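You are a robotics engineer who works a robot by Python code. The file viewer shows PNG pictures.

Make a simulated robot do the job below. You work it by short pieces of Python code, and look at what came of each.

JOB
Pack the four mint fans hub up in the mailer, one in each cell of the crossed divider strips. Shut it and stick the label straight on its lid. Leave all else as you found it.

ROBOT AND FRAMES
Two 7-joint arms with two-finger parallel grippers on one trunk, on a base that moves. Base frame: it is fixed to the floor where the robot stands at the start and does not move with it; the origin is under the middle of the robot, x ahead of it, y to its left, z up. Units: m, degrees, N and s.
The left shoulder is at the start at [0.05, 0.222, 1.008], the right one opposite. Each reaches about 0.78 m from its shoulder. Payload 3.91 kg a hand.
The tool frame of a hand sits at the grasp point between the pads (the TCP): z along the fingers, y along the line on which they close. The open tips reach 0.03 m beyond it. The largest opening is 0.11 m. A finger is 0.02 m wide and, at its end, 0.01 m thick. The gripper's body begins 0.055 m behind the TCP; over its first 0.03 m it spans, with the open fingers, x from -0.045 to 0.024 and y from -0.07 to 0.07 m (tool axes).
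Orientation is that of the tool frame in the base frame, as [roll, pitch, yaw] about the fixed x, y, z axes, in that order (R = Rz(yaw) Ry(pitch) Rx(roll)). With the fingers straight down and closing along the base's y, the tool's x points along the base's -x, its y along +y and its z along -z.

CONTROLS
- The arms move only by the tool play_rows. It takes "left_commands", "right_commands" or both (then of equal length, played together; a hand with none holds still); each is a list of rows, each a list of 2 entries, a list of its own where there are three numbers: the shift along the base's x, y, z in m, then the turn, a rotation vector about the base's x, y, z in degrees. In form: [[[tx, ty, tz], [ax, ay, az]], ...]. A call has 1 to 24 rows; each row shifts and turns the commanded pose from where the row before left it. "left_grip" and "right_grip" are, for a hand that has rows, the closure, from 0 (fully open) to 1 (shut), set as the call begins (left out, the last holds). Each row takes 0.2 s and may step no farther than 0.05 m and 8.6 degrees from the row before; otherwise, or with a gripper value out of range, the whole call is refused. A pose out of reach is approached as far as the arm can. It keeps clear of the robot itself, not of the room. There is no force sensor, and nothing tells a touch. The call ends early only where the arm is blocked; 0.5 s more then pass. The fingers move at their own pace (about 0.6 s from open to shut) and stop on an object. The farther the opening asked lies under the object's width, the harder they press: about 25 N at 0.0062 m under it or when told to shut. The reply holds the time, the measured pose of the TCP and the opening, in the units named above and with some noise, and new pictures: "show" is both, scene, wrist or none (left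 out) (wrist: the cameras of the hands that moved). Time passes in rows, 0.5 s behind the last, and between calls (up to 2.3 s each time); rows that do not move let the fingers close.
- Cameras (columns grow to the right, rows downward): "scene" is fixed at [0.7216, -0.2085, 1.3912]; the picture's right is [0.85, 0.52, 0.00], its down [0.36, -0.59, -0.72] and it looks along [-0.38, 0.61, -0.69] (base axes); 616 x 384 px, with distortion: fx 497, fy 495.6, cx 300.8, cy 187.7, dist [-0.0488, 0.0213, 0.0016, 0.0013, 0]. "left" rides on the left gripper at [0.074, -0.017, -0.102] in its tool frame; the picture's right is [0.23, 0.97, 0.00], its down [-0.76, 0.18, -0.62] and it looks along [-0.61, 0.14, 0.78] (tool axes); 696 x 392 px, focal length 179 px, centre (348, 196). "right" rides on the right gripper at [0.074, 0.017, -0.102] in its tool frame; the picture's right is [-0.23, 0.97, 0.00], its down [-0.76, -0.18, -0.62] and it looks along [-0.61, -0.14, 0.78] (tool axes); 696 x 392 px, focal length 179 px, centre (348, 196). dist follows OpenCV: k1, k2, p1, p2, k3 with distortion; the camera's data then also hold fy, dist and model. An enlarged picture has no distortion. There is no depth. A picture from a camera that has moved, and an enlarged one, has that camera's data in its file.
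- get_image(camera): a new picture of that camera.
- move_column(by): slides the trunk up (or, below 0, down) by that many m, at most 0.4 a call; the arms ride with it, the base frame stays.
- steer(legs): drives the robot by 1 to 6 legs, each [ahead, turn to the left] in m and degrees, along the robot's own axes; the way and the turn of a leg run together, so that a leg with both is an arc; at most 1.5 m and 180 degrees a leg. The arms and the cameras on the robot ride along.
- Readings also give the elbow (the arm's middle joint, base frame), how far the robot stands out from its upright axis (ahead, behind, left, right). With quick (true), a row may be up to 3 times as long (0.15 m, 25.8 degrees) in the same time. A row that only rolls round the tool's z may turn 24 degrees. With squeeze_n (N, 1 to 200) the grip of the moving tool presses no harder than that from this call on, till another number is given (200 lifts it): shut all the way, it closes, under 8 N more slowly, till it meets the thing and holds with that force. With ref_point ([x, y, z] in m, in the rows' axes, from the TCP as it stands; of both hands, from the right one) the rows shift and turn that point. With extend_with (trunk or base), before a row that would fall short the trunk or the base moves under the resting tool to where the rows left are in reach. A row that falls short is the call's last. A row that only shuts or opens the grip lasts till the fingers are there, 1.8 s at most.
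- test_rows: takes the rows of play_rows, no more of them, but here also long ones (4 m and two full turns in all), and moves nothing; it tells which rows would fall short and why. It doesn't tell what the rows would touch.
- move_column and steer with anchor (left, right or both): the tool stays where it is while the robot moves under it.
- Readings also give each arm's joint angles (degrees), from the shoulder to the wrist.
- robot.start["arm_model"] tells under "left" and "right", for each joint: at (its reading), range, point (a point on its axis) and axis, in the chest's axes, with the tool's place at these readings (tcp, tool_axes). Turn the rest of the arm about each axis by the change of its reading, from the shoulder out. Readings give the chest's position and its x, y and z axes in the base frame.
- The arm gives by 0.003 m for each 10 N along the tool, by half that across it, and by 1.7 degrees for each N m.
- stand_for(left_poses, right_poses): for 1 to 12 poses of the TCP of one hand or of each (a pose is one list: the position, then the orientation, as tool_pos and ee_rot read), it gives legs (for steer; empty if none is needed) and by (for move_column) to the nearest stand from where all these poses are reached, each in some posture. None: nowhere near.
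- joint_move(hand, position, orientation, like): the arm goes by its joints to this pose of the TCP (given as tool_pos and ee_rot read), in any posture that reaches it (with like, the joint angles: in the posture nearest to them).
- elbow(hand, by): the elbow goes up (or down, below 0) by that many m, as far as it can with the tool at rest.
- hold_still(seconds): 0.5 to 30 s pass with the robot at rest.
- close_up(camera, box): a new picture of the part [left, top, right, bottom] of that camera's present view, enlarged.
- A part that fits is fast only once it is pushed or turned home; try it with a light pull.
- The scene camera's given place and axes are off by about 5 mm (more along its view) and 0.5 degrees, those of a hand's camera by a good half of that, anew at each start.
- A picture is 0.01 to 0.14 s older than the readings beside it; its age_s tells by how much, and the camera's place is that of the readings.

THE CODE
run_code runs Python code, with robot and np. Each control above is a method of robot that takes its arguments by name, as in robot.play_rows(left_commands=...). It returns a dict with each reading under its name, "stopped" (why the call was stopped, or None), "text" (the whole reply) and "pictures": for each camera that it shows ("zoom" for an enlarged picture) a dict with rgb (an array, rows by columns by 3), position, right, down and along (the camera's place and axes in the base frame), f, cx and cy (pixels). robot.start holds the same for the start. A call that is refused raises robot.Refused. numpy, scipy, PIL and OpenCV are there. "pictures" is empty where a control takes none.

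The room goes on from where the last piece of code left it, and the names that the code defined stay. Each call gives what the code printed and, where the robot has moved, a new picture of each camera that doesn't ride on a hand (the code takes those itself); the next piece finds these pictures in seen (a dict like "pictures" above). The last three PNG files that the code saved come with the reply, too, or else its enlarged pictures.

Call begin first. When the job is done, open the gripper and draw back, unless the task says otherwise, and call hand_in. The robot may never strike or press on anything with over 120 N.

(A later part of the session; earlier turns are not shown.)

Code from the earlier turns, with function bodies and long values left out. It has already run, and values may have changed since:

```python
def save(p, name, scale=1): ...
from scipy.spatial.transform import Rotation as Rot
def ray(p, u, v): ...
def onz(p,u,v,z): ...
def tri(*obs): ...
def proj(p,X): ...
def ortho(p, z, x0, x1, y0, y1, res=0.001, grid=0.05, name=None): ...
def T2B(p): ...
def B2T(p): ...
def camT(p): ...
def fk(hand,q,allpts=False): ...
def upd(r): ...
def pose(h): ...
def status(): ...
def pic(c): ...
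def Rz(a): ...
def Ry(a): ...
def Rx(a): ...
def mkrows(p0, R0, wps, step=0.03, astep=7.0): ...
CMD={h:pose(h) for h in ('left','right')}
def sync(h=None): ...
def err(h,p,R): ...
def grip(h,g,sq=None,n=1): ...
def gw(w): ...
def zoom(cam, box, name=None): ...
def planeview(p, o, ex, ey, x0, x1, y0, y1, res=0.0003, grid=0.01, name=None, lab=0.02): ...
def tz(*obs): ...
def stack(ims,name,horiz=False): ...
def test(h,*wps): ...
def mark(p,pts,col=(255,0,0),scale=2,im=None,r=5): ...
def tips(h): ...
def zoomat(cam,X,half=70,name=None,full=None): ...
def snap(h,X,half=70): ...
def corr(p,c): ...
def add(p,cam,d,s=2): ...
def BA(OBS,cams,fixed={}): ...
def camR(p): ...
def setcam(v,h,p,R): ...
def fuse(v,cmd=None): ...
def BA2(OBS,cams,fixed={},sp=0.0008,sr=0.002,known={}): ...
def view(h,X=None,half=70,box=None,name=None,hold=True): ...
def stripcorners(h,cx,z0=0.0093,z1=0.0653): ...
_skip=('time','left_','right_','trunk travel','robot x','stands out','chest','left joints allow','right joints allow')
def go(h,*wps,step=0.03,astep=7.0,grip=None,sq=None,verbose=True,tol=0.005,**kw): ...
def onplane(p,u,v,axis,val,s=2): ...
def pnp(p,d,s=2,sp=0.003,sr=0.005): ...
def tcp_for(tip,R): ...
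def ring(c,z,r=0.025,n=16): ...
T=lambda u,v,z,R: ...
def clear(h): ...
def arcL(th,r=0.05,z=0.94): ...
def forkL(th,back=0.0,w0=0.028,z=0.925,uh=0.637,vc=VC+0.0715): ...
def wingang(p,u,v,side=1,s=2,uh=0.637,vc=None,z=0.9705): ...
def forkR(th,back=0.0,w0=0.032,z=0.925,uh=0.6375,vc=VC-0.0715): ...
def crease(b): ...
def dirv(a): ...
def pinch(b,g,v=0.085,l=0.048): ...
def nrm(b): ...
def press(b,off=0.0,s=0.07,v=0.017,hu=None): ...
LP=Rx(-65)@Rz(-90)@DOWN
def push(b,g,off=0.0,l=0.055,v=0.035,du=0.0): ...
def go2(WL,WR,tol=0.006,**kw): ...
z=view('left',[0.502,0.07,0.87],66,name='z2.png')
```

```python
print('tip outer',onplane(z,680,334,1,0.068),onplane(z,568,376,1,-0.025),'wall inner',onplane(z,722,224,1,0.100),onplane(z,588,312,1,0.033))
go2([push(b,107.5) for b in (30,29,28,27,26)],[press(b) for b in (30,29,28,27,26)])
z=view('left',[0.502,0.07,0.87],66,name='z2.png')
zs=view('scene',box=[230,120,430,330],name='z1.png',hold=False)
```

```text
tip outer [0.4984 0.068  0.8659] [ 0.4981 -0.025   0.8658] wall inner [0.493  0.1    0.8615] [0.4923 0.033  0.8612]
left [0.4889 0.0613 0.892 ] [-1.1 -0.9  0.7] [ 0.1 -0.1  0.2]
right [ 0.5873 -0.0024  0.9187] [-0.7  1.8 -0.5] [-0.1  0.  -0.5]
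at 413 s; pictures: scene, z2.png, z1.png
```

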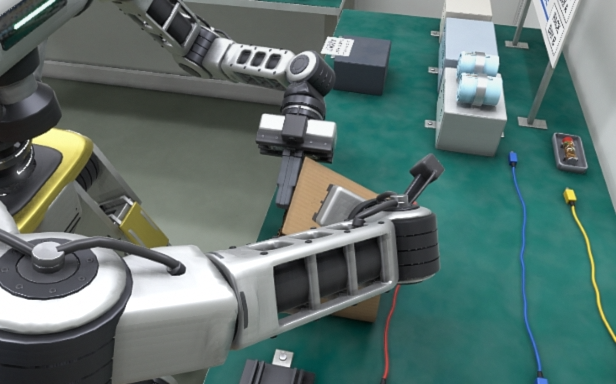

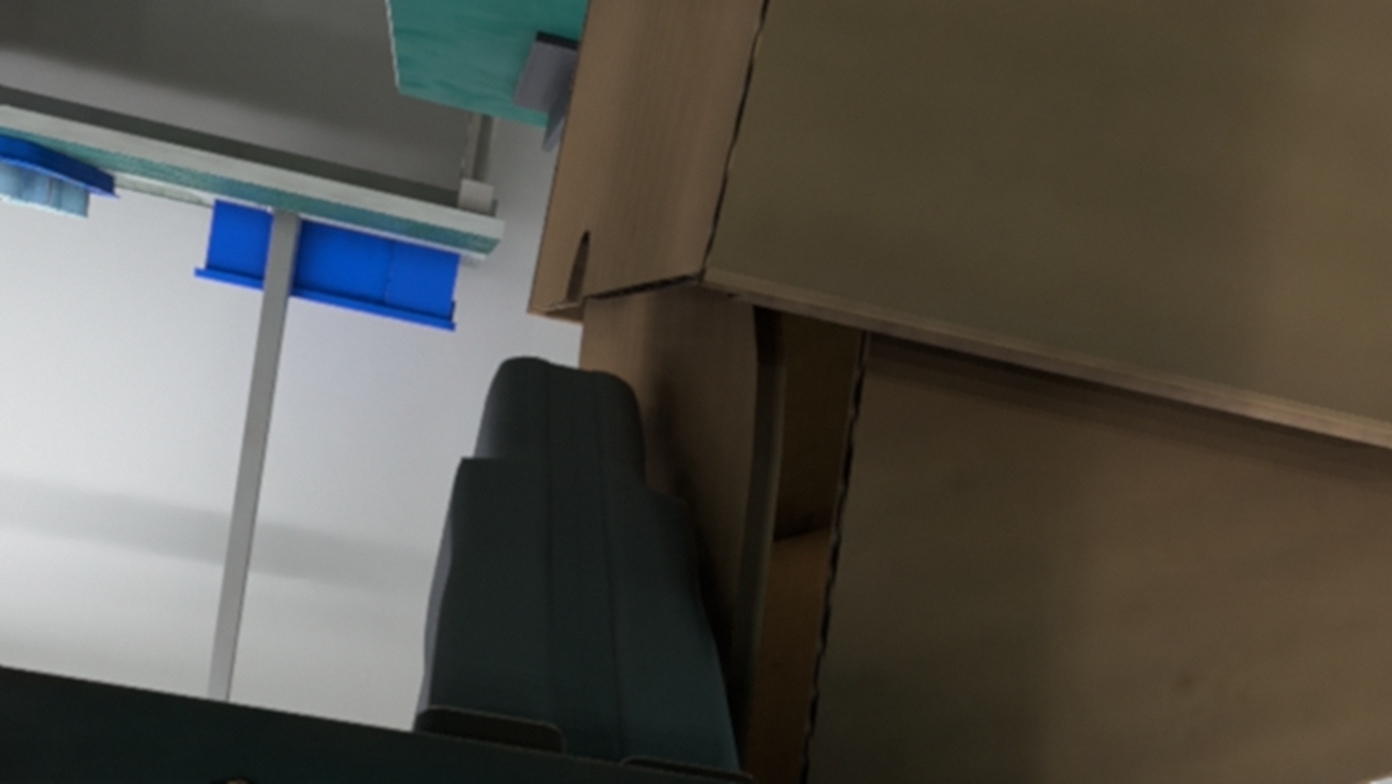

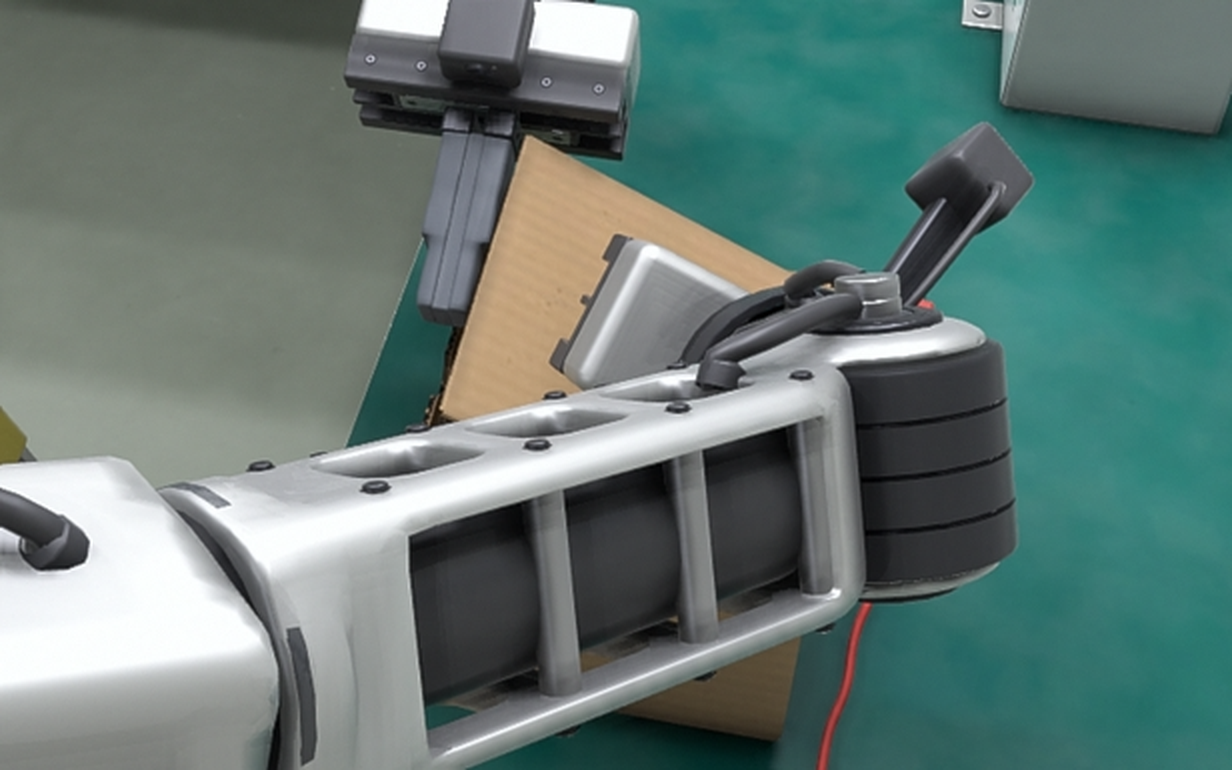

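```python
pL=CMD['left']
go2([(pL[0]+[-0.001*i,0,0],LP) for i in (1,2,3)],[press(b) for b in (25,24,23)])
go('left',(pL[0]+[-0.03,0,0.003],LP),T(0.47,0.14,0.90,LP),step=0.015)
go('right',*[press(b) for b in (21,19,17,15,13,11,10)])
z=view('left',[0.54,0.09,0.87],70,name='z2.png')
zs=view('scene',box=[230,120,430,330],name='z1.png',hold=False)
```

```text
left [0.4865 0.0613 0.8914] [-0.4 -0.9  0.1] [ 0.2 -0.1  0.2]
right [ 0.5864 -0.0024  0.9172] [1.3 1.8 0.7] [-0.2  0.  -0.4]
left at [0.4704 0.1661 0.9139] err mm [ 0.4 -1.1  1.2] deg [ 0.1 -0.2  0.2] open 0.0001 q [3.0, 45.7, -9.2, 111.9, 106.6, -75.3, -69.5]
right at [ 0.5743 -0.0027  0.904 ] err mm [0.2 1.5 0.8] deg [ 0.2  0.1 -0. ] open 0.0001 q [89.4, 29.0, -112.7, 86.7, -41.1, 40.3, -58.4]
at 418 s; pictures: scene, z2.png, z1.png
```

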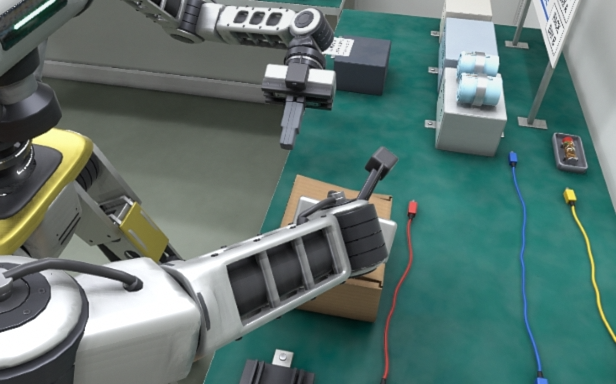

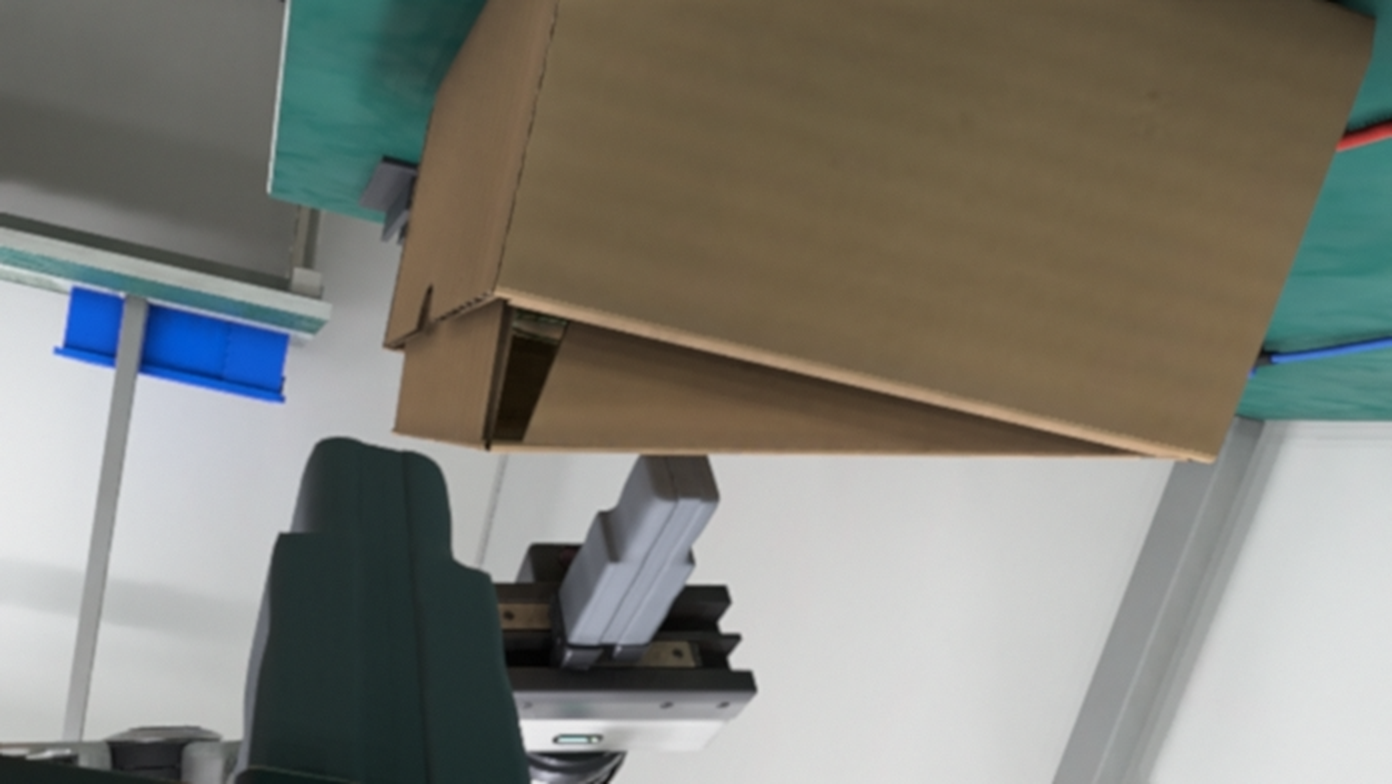

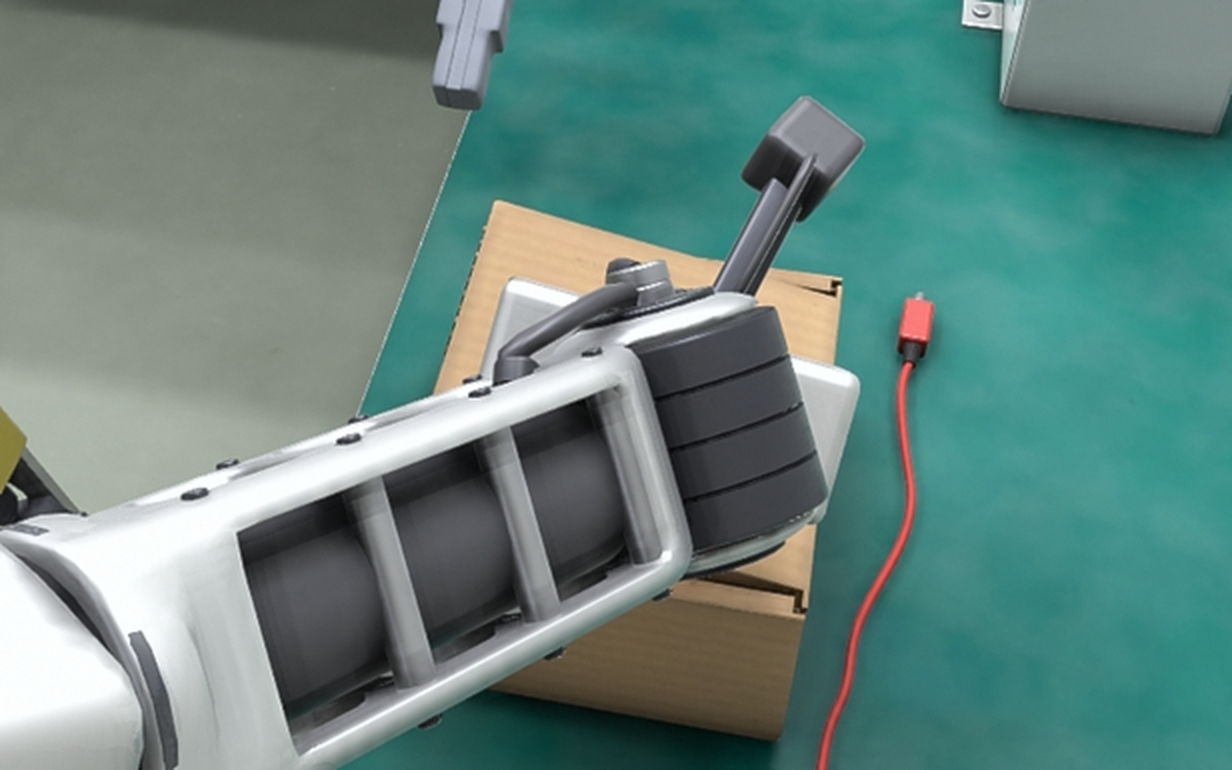

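```python
go('right',*[press(b) for b in (8,6,4,3,2,1,0)])
z=view('left',[0.54,0.09,0.865],70,name='z1.png')
go('right',press(0,0.012),step=0.003)
z2=view('left',[0.54,0.09,0.865],70,name='z2.png')
```

```text
right at [ 0.5675 -0.0003  0.8914] err mm [-0.5  3.9 -0.1] deg [ 0.2  0.3 -0.3] open 0.0001 q [90.7, 30.7, -116.6, 94.0, -49.1, 28.1, -57.6]
right at [ 0.5676 -0.0015  0.9026] err mm [-0.4  2.7 -0.9] deg [ 0.3  0.2 -0.4] open 0.0001 q [93.0, 30.8, -117.5, 95.0, -47.7, 28.3, -57.2]
at 422 s; pictures: scene, z1.png, z2.png
```

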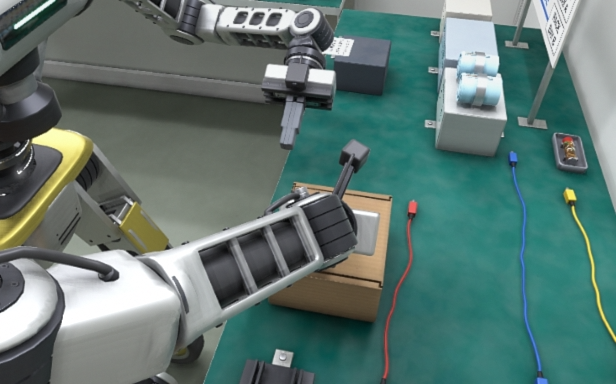

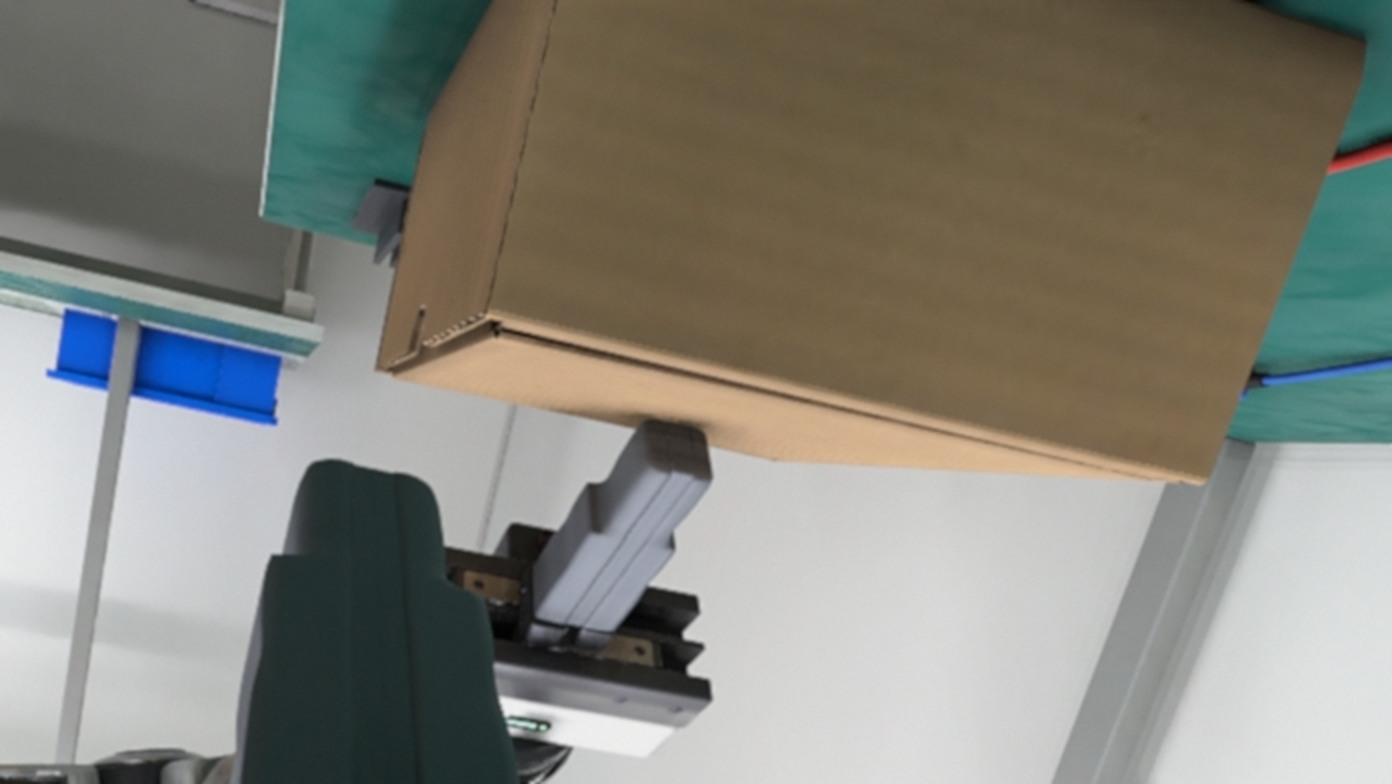

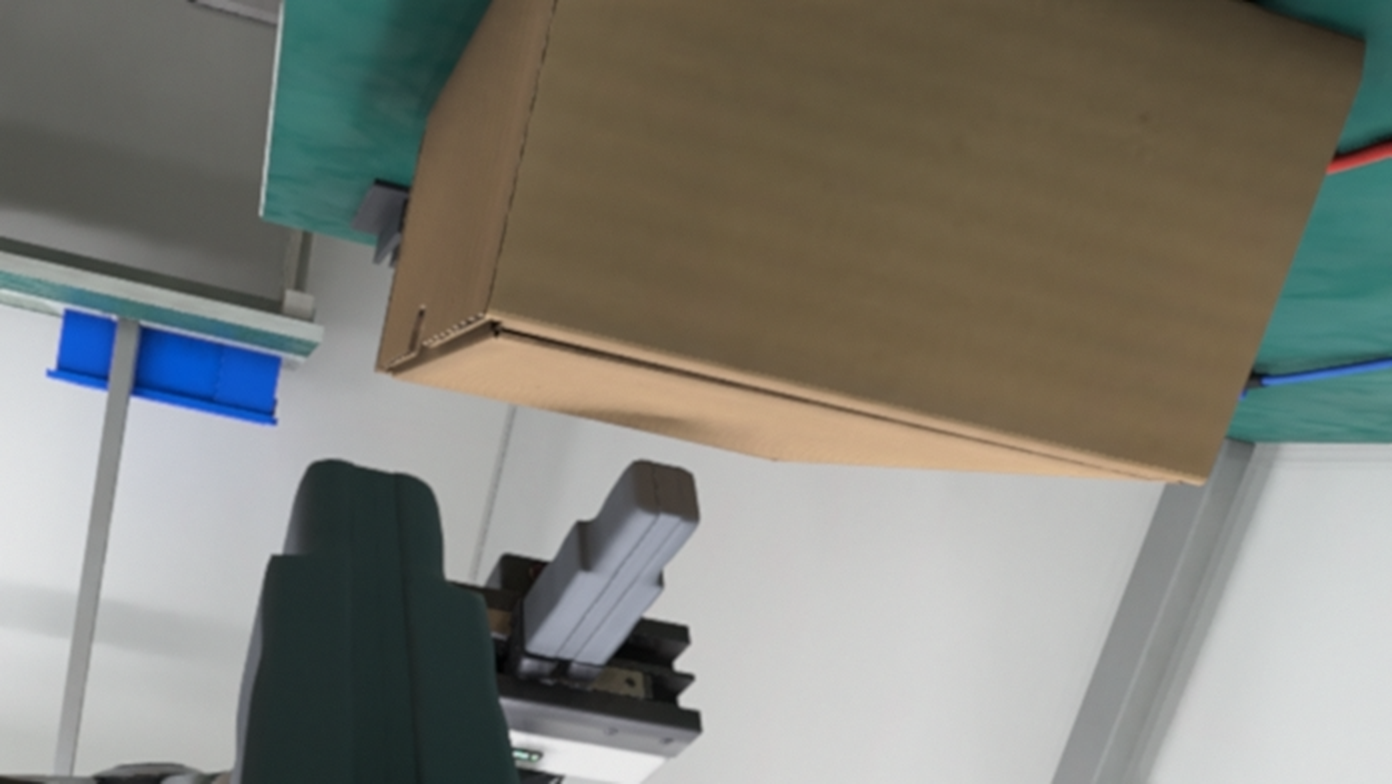

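```python
print('lid FL',onplane(z2,497,334,1,0.092),'wall FL',onplane(z2,490,314,1,0.105),'wall BL',onplane(z2,1204,483,1,0.105),'lid FR',onplane(z2,391,374,1,-0.05))
go('right',press(0,0.012,s=0.125),press(0,0.002,s=0.125),step=0.015)
go('right',press(0,-0.003,s=0.125),step=0.0015)
z=view('left',[0.54,0.09,0.865],70,name='z1.png')
go('right',press(0,0.012,s=0.125),step=0.004)
z2=view('left',[0.54,0.09,0.865],70,name='z2.png')
```

```text
lid FL [0.4958 0.092  0.8637] wall FL [0.491  0.105  0.8625] wall BL [0.6406 0.105  0.8623] lid FR [ 0.4948 -0.05    0.8633]
right at [ 0.5128 -0.0025  0.8937] err mm [-0.2  1.7  0.2] deg [ 0.3  0.2 -0.2] open 0.0001 q [97.9, 31.8, -126.2, 107.9, -54.1, 16.9, -48.5]
right at [ 0.5125 -0.0019  0.8884] err mm [-0.5  2.3 -0.1] deg [ 0.3  0.2 -0.2] open 0.0001 q [97.0, 31.7, -126.1, 107.2, -54.2, 16.8, -49.0]
right at [ 0.5133 -0.0024  0.9025] err mm [ 0.3  1.8 -1. ] deg [ 0.3  0.2 -0.2] open 0.0001 q [99.4, 32.3, -126.0, 108.7, -53.9, 17.6, -47.6]
at 427 s; pictures: scene, z1.png, z2.png
```

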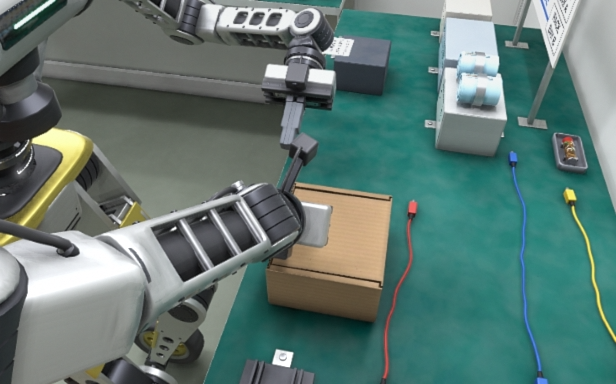

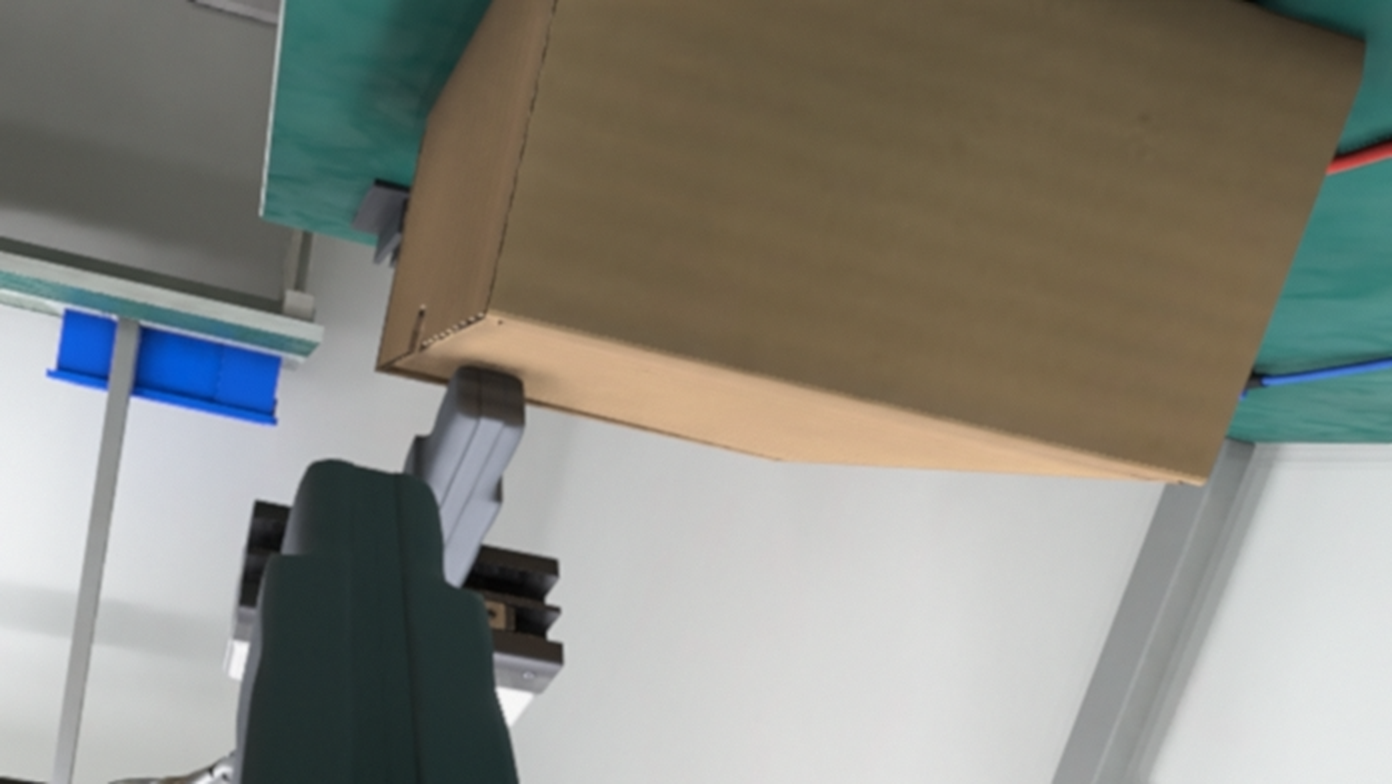

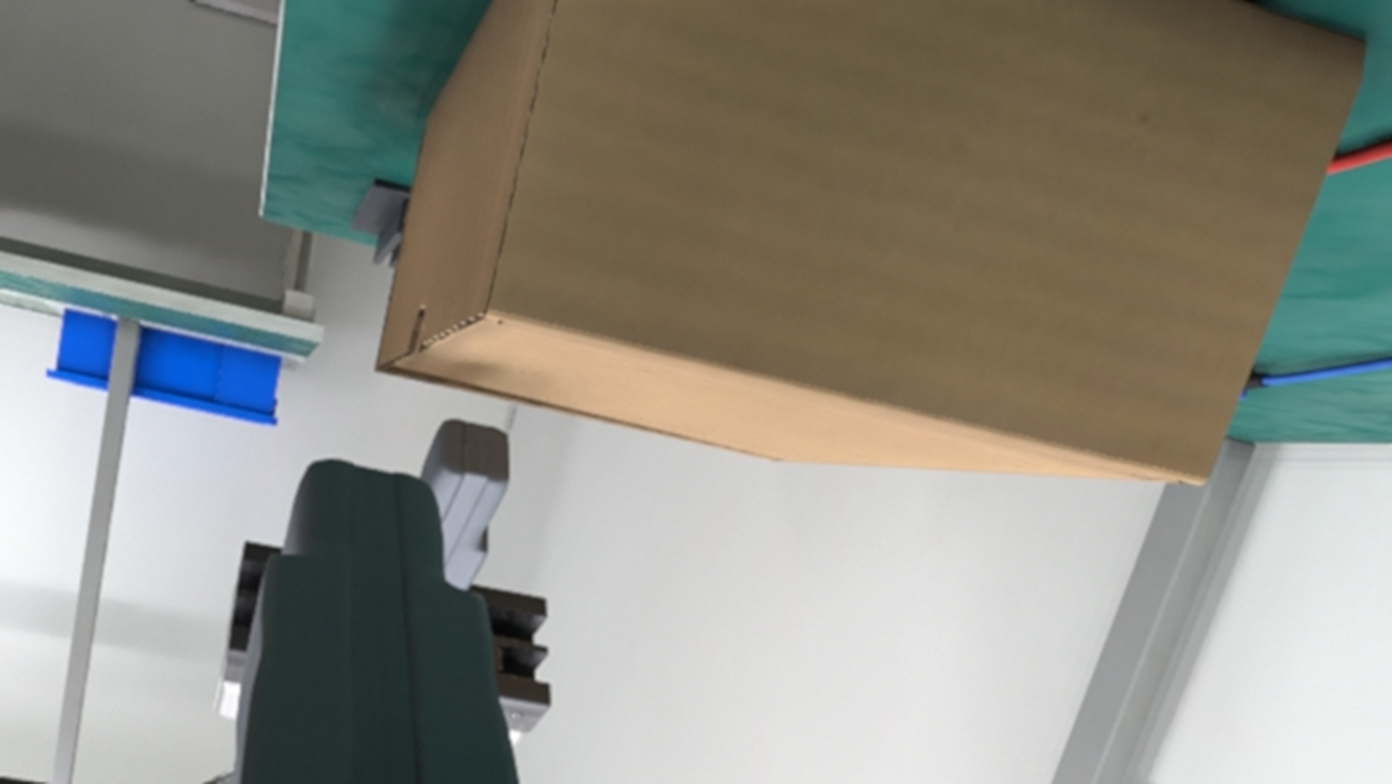

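```python
status()
import inspect
r=robot.get_image(camera='scene')
from PIL import Image
Image.fromarray(r['pictures']['scene']['rgb']).resize((1232,768)).save('s.png')
r=robot.get_image(camera='left')
Image.fromarray(r['pictures']['left']['rgb']).resize((1392,784)).save('l.png')
r=robot.get_image(camera='right')
Image.fromarray(r['pictures']['right']['rgb']).resize((1392,784)).save('r.png')
```

```text
left p [0.4704 0.1657 0.9139] x [ 0.001  0.424 -0.906] z [ 0.004 -0.906 -0.424] open 0.0001 q [2.9, 45.0, -8.8, 111.9, 106.1, -75.9, -69.4] elb [0.1993 0.4295 0.9462]
right p [ 0.5133 -0.0024  0.9023] x [0.006 0.703 0.711] z [ 0.001  0.711 -0.703] open 0.0001 q [99.3, 32.3, -126.0, 108.7, -53.9, 17.6, -47.7] elb [ 0.4301 -0.3678  1.1899]
t 426.8 base [0.1129, 0.0428, 18.9] chest [0.1202 0.0011 1.1585] travel [-0.4, 0.082] out [0.449, 0.293, 0.503, 0.438]
at 427 s; pictures: s.png, l.png, r.png
```

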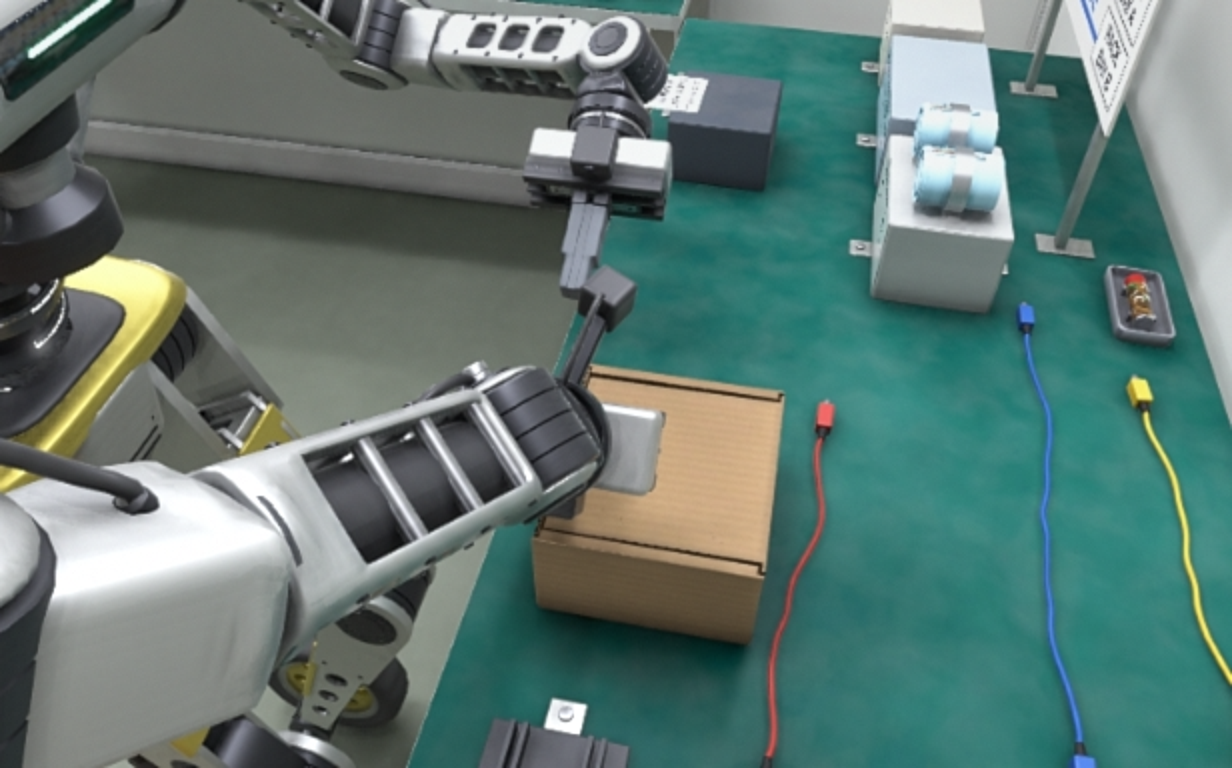

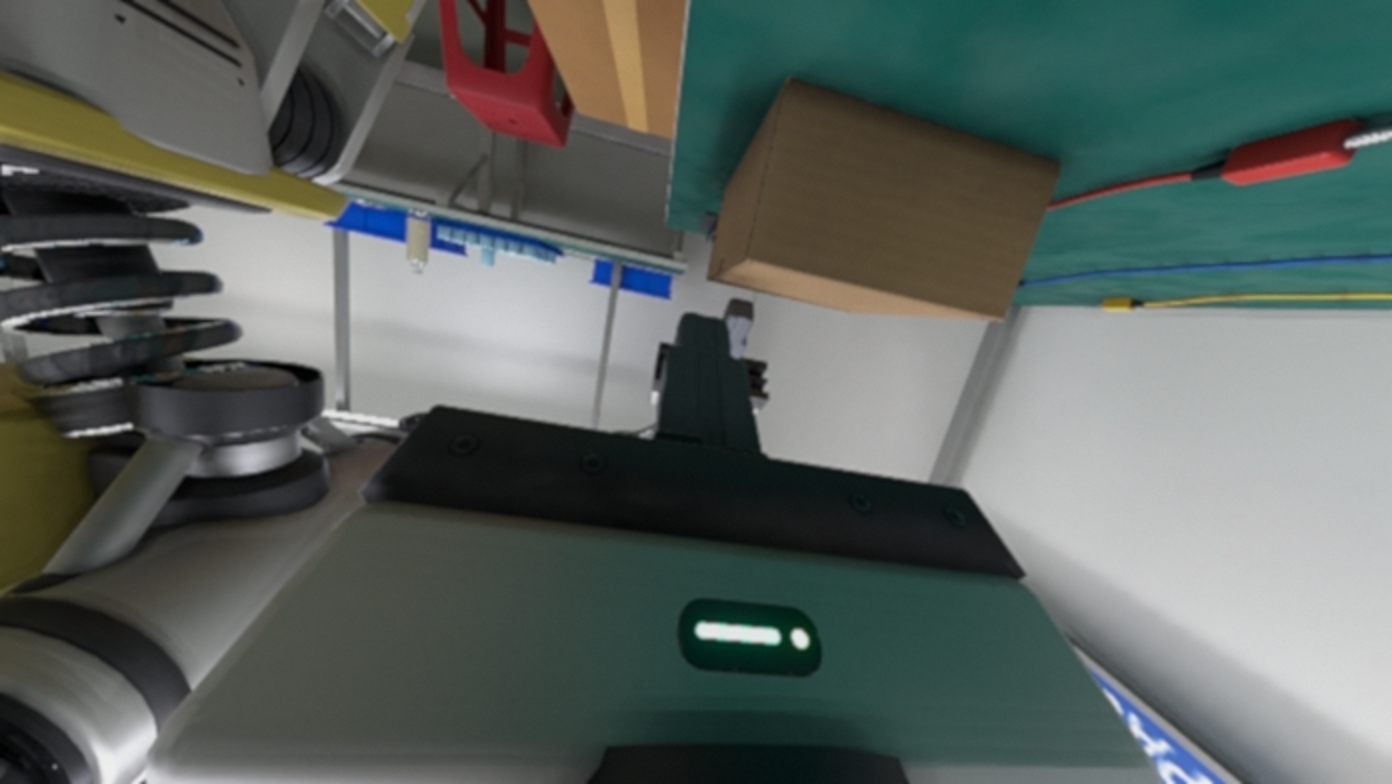

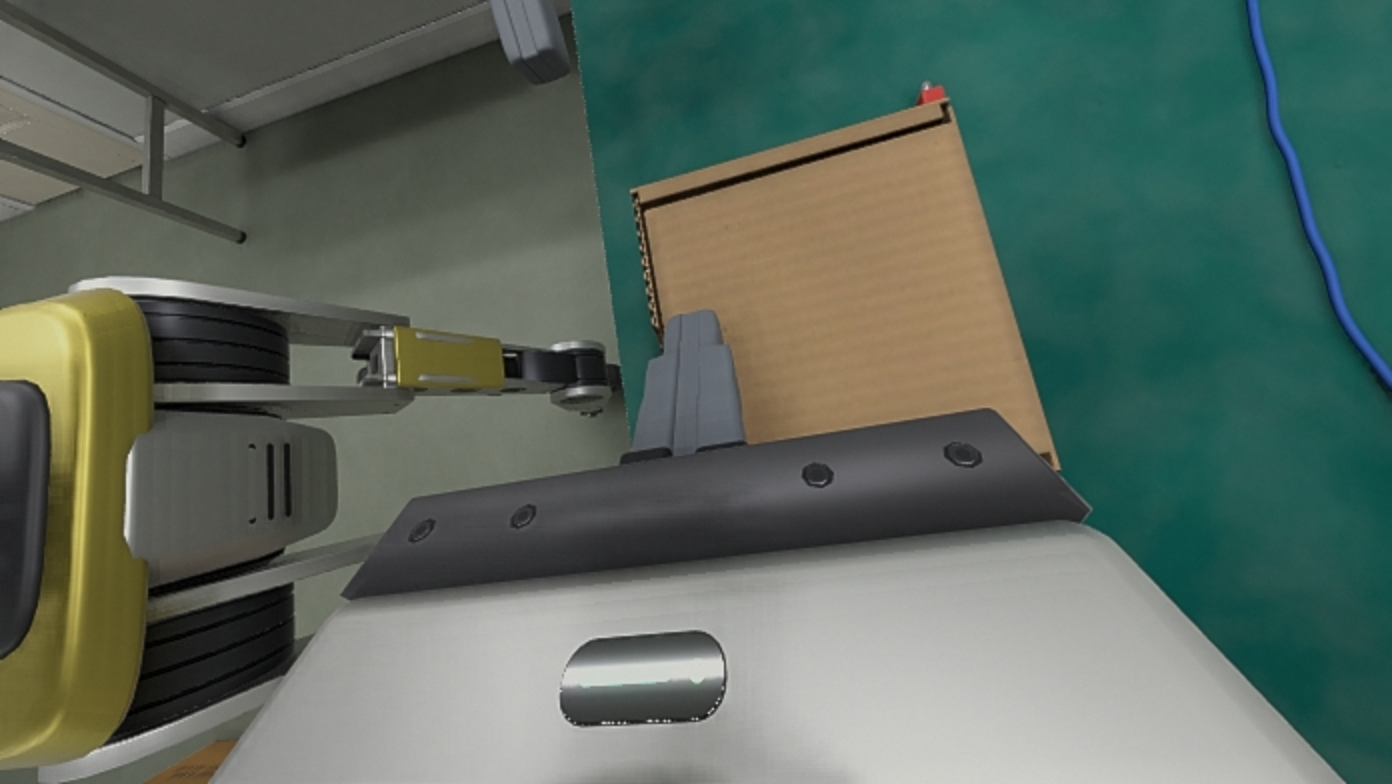

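```python
p,R=CMD['right']
go('right',(p+[0,0,0.04],R),(p+[-0.02,-0.08,0.10],R))
p,R=CMD['left']
go('left',(p+[0,0.0,0.08],R),(p+[-0.02,0.0,0.16],R))
S1=view('scene',X=[0.49,0.55,0.85],half=45,name='s.png')
print(robot.start['arm_model']['left'])
```

```text
right at [ 0.4932 -0.082   1.0014] err mm [ 0.2  2.2 -2.1] deg [ 0.3  0.2 -0.2] open 0.0001 q [114.6, 52.8, -124.2, 120.9, -48.7, 33.9, -50.3]
left at [0.448  0.1664 1.0727] err mm [-2.  -0.8  0. ] deg [ 0.4 -0.2  0.3] open 0.0001 q [17.2, 53.7, -0.3, 126.0, 118.1, -79.0, -43.2]
{'at': [109.38, 72.92, -81.82, 99.78, 100.97, -115.17, 29.73], 'range': [[-66.0, 170.0], [-23.0, 147.0], [-147.0, 147.0], [2.0, 144.0], [-164.0, 164.0], [-115.0, 115.0], [-172.0, 172.0]], 'point': [[0.05, 0.1578, 0.0], [0.05, 0.2222, 0.0], [0.0747, 0.3076, 0.0087], [0.1494, 0.5009, 0.038], [0.2301, 0.4774, 0.0806], [0.384, 0.3895, 0.1639], [0.384, 0.3895, 0.1089]], 'axis': [[0.0, -1.0, 0.0], [-0.3319, 0.0, 0.9433], [-0.277, -0.9559, -0.0975], [0.4568, -0.0418, -0.8886], [-0.786, 0.4488, -0.4252], [-0.4959, -0.8684, 0.0], [0.0001, 0.0, 1.0]], 'slides': [False, False, False, False, False, False, False], 'tcp': [0.384, 0.3895, -0.0261], 'tool_axes': [[-1.0, 0.0, 0.0001], [0.0, 1.0, 0.0], [-0.0001, 0.0, -1.0]]}
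at 431 s; pictures: scene, s.png
```

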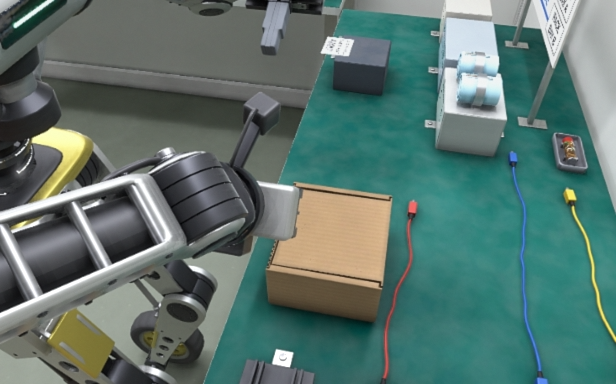

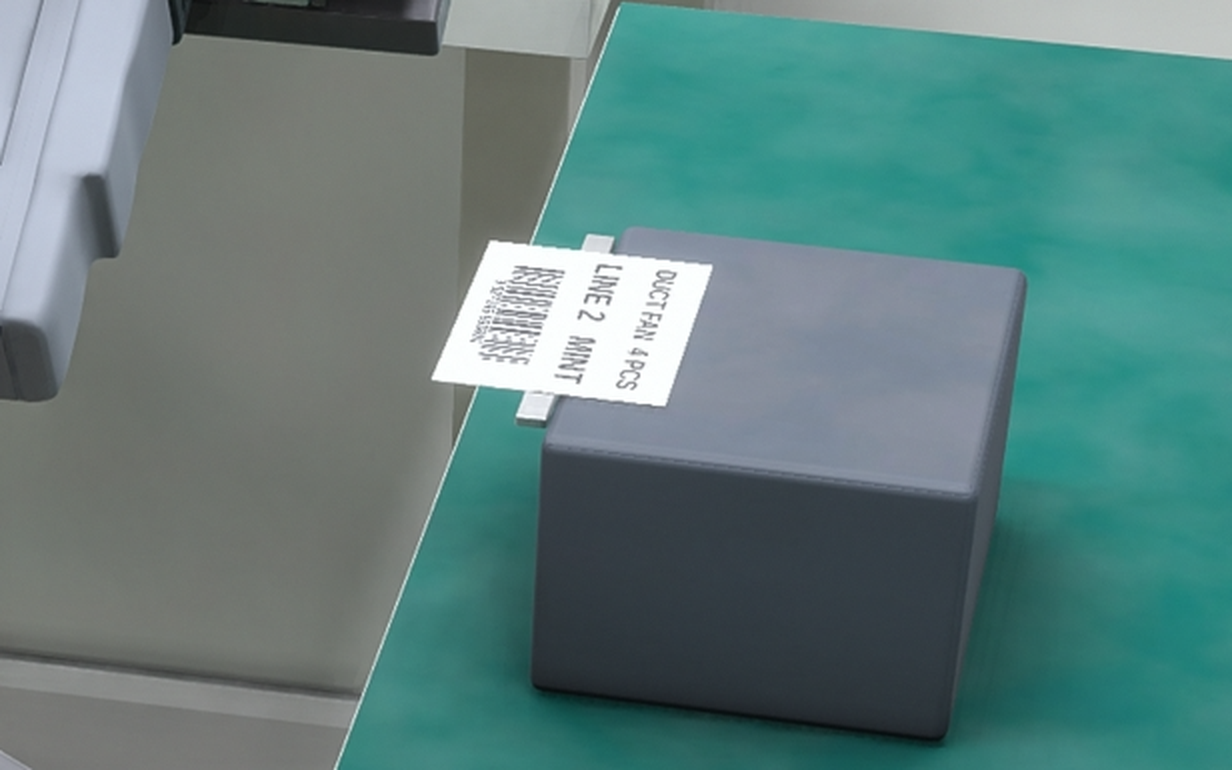

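```python
A=onplane(S1,533,687,2,0.780);B=onplane(S1,945,740,2,0.780);print(A,B)
At=onplane(S1,543,445,1,A[1]);Bt=onplane(S1,975,495,1,B[1]);print(At,Bt)
zt=(At[2]+Bt[2])/2
for px in [(432,379),(666,406),(712,265),(491,240),(517,420),(587,235),(625,228),(1027,272)]:
    print(px,onplane(S1,*px,2,zt))
# candidate orientations: z along +u (yaw a), y vertical
def RG(yaw,pitch,sgn):
    z=np.array([1.,0,0]); y=np.array([0,0,sgn*1.]); x=np.cross(y,z)
    return Rz(yaw)@Ry(pitch)@np.column_stack([x,y,z])
print(RG(0,0,1),RG(0,0,-1))
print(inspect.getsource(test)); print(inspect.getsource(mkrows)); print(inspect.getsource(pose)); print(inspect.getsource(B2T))
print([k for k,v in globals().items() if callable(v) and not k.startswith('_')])
```

```text
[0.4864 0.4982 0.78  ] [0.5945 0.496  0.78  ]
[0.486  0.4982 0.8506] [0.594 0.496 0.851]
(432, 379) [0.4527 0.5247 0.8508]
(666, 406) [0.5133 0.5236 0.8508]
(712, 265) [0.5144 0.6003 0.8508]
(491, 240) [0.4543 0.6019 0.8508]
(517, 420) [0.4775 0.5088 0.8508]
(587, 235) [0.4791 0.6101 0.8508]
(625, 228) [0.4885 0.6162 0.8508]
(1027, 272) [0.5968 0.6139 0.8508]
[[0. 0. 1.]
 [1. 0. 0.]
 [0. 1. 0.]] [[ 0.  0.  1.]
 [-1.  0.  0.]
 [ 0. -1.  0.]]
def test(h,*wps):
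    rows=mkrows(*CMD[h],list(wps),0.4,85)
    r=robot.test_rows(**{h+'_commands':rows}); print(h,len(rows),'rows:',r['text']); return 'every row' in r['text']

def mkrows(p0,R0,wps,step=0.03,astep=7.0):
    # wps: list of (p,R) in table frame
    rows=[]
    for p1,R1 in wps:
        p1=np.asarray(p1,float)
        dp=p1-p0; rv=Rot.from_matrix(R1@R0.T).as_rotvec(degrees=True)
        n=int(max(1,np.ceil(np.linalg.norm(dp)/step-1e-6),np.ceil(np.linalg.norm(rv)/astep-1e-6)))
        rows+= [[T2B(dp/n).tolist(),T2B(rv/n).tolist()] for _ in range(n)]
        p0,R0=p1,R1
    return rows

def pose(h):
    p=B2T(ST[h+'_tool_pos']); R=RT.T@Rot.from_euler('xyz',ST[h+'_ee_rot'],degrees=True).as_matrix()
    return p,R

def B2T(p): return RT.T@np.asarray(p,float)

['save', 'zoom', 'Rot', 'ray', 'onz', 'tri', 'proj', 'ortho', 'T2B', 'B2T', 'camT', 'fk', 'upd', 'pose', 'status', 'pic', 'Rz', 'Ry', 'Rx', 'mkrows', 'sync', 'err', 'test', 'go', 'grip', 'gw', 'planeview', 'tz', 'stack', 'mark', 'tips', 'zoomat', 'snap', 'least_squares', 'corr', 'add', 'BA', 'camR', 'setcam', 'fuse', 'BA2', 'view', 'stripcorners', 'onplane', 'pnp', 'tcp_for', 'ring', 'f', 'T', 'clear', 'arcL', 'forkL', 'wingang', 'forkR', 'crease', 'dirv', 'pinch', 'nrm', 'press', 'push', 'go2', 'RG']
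at 431 s; pictures: none, as the robot has not moved
```

```python
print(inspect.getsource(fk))
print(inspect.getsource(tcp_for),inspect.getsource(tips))
for sgn in (1,-1):
    print('sgn',sgn)
    G=RG(0,0,sgn)
    test('left',(np.array([0.45,0.35,1.05]),Ry(0)@RG(-45,20,sgn)),(np.array([0.42,0.56,1.0]),RG(0,10,sgn)),(np.array([0.40,0.56,0.85]),G),(np.array([0.445,0.56,0.85]),G),(np.array([0.44,0.56,0.92]),G),(np.array([0.50,0.02,0.93]),RG(0,20,sgn)),(np.array([0.52,0.02,0.885]),RG(0,20,sgn)))
```

```text
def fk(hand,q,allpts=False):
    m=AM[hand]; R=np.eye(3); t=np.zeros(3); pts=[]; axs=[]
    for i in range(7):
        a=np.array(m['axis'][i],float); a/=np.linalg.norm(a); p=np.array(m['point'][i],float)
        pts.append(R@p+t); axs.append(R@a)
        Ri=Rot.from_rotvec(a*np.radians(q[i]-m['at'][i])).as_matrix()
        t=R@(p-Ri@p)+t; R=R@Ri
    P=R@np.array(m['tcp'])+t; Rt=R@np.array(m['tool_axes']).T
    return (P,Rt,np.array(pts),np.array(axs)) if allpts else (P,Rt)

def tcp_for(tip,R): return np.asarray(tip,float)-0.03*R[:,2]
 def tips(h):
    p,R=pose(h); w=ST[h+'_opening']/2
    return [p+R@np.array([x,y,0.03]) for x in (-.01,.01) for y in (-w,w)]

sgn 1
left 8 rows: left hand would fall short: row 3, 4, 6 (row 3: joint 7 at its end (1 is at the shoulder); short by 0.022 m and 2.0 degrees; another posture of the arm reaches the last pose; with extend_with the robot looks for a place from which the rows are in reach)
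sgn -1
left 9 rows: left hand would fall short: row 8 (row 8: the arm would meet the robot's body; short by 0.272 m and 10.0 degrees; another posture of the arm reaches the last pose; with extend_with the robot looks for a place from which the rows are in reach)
at 431 s; pictures: scene
```

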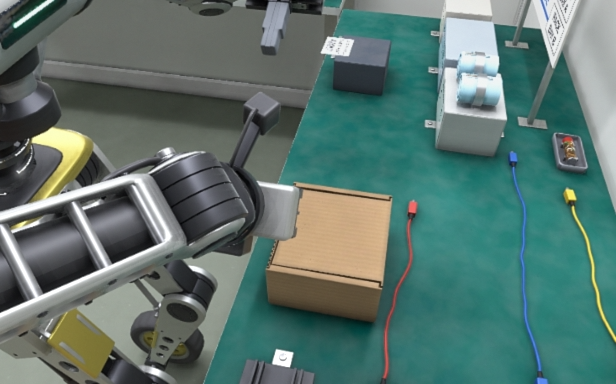

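```python
G=RG(0,0,-1)
W=[(np.array([0.45,0.35,1.07]),RG(-45,20,-1)),(np.array([0.42,0.56,1.0]),RG(0,15,-1)),(np.array([0.42,0.5625,0.93]),RG(0,15,-1))]
if test('left',*W):
    go('left',*W,grip=gw(0.03),step=0.03,astep=6)
    L1=view('left',X=[0.485,0.5625,0.851],half=70,name='l.png')
    S2=view('scene',X=[0.47,0.56,0.86],half=50,name='s.png',hold=False)
```

```text
left 4 rows: every row is in reach
left at [0.4207 0.5624 0.9302] err mm [ 0.7 -0.1  0.2] deg [0.2 0.4 0.1] open 0.03 q [-37.4, 27.1, 57.9, 104.9, 102.8, -45.3, 30.9]
at 438 s; pictures: scene, l.png, s.png
```

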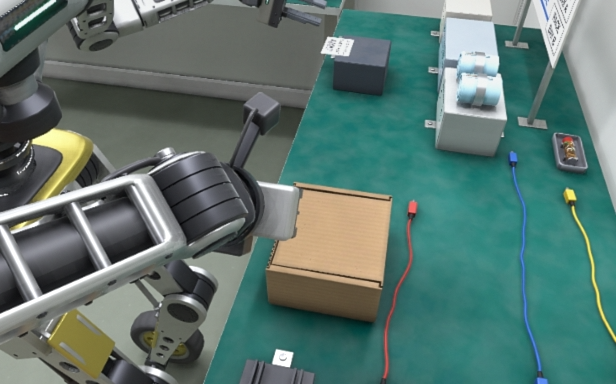

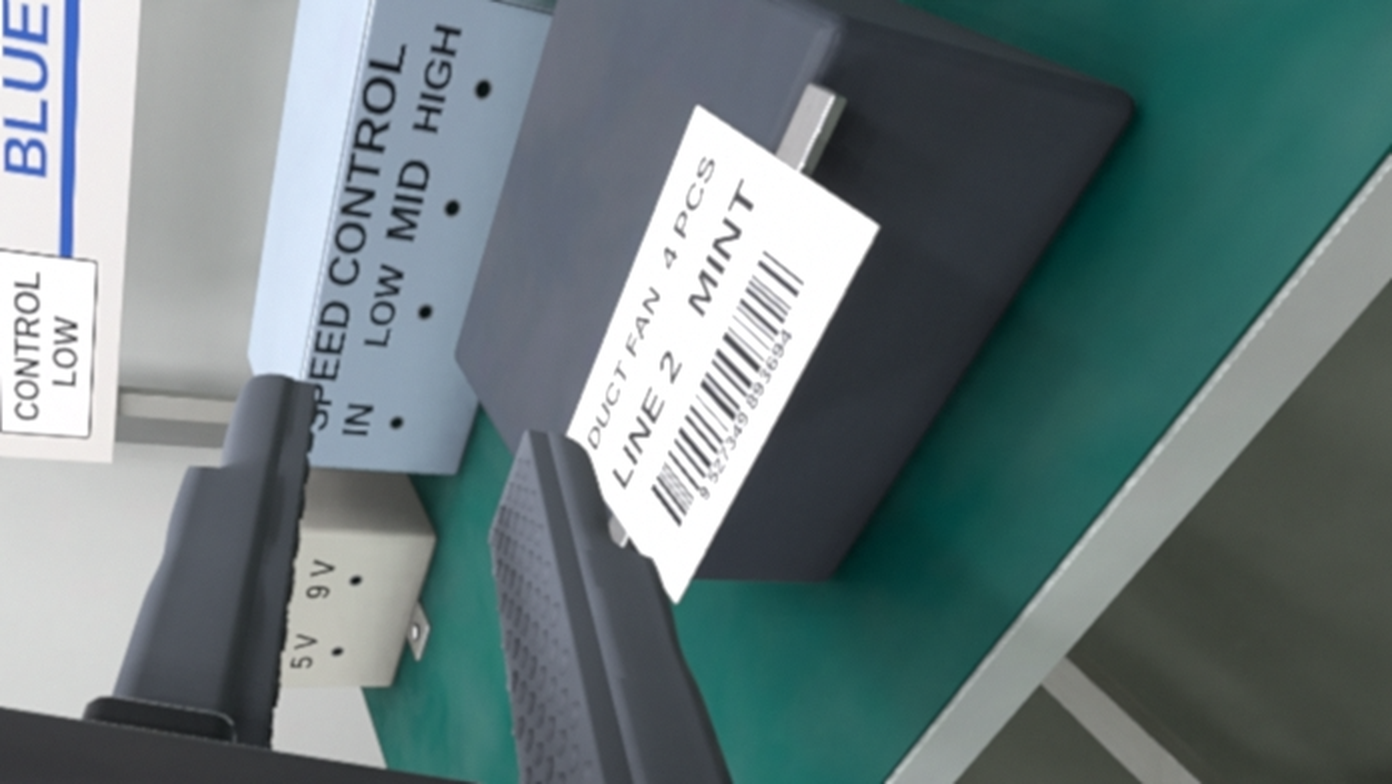

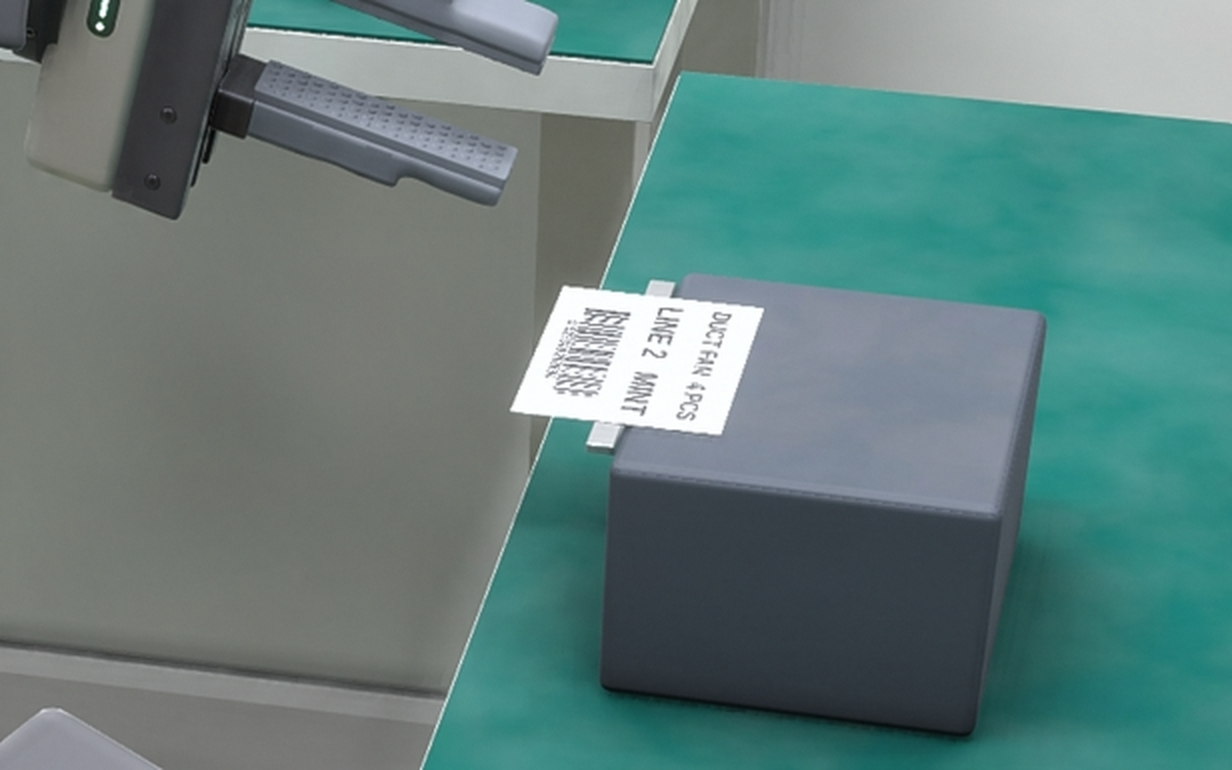

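```python
print(tz((L1,881,227,2),(S2,510,411,2)))
print(tz((L1,698,105,2),(S2,721,434,2)))
print(tz((L1,676,603,2),(S2,564,286,2)))
print('bar',tz((L1,832,96,2),(S2,588,445,2)))
for z in (0.851,0.853):
    print(z,[onplane(L1,*px,2,z) for px in [(881,227),(698,105),(676,603)]])
go('left',(np.array([0.40,0.5625,0.90]),RG(0,5,-1)),(np.array([0.405,0.5625,0.852]),G),step=0.02,astep=5)
L2=view('left',X=[0.455,0.5625,0.851],half=70,name='l.png')
S3=view('scene',X=[0.46,0.56,0.85],half=45,name='s.png',hold=False)
```

```text
(array([0.4538, 0.5195, 0.8543]), [0.0008, 0.0008])
(array([0.514 , 0.5179, 0.8548]), [0.0006, 0.0006])
(array([0.4557, 0.5947, 0.8551]), [0.0008, 0.0008])
bar (array([0.4785, 0.507 , 0.8535]), [0.001, 0.001])
0.851 [array([0.4585, 0.5208, 0.851 ]), array([0.521 , 0.5191, 0.851 ]), array([0.4612, 0.5992, 0.851 ])]
0.853 [array([0.4563, 0.5203, 0.853 ]), array([0.5178, 0.5187, 0.853 ]), array([0.459 , 0.5975, 0.853 ])]
left at [0.4058 0.5623 0.852 ] err mm [ 0.8 -0.2  0. ] deg [-0.2 -0.   0.1] open 0.03 q [-21.5, 14.3, 59.5, 85.2, 118.0, -58.7, -4.1]
at 440 s; pictures: scene, l.png, s.png
```

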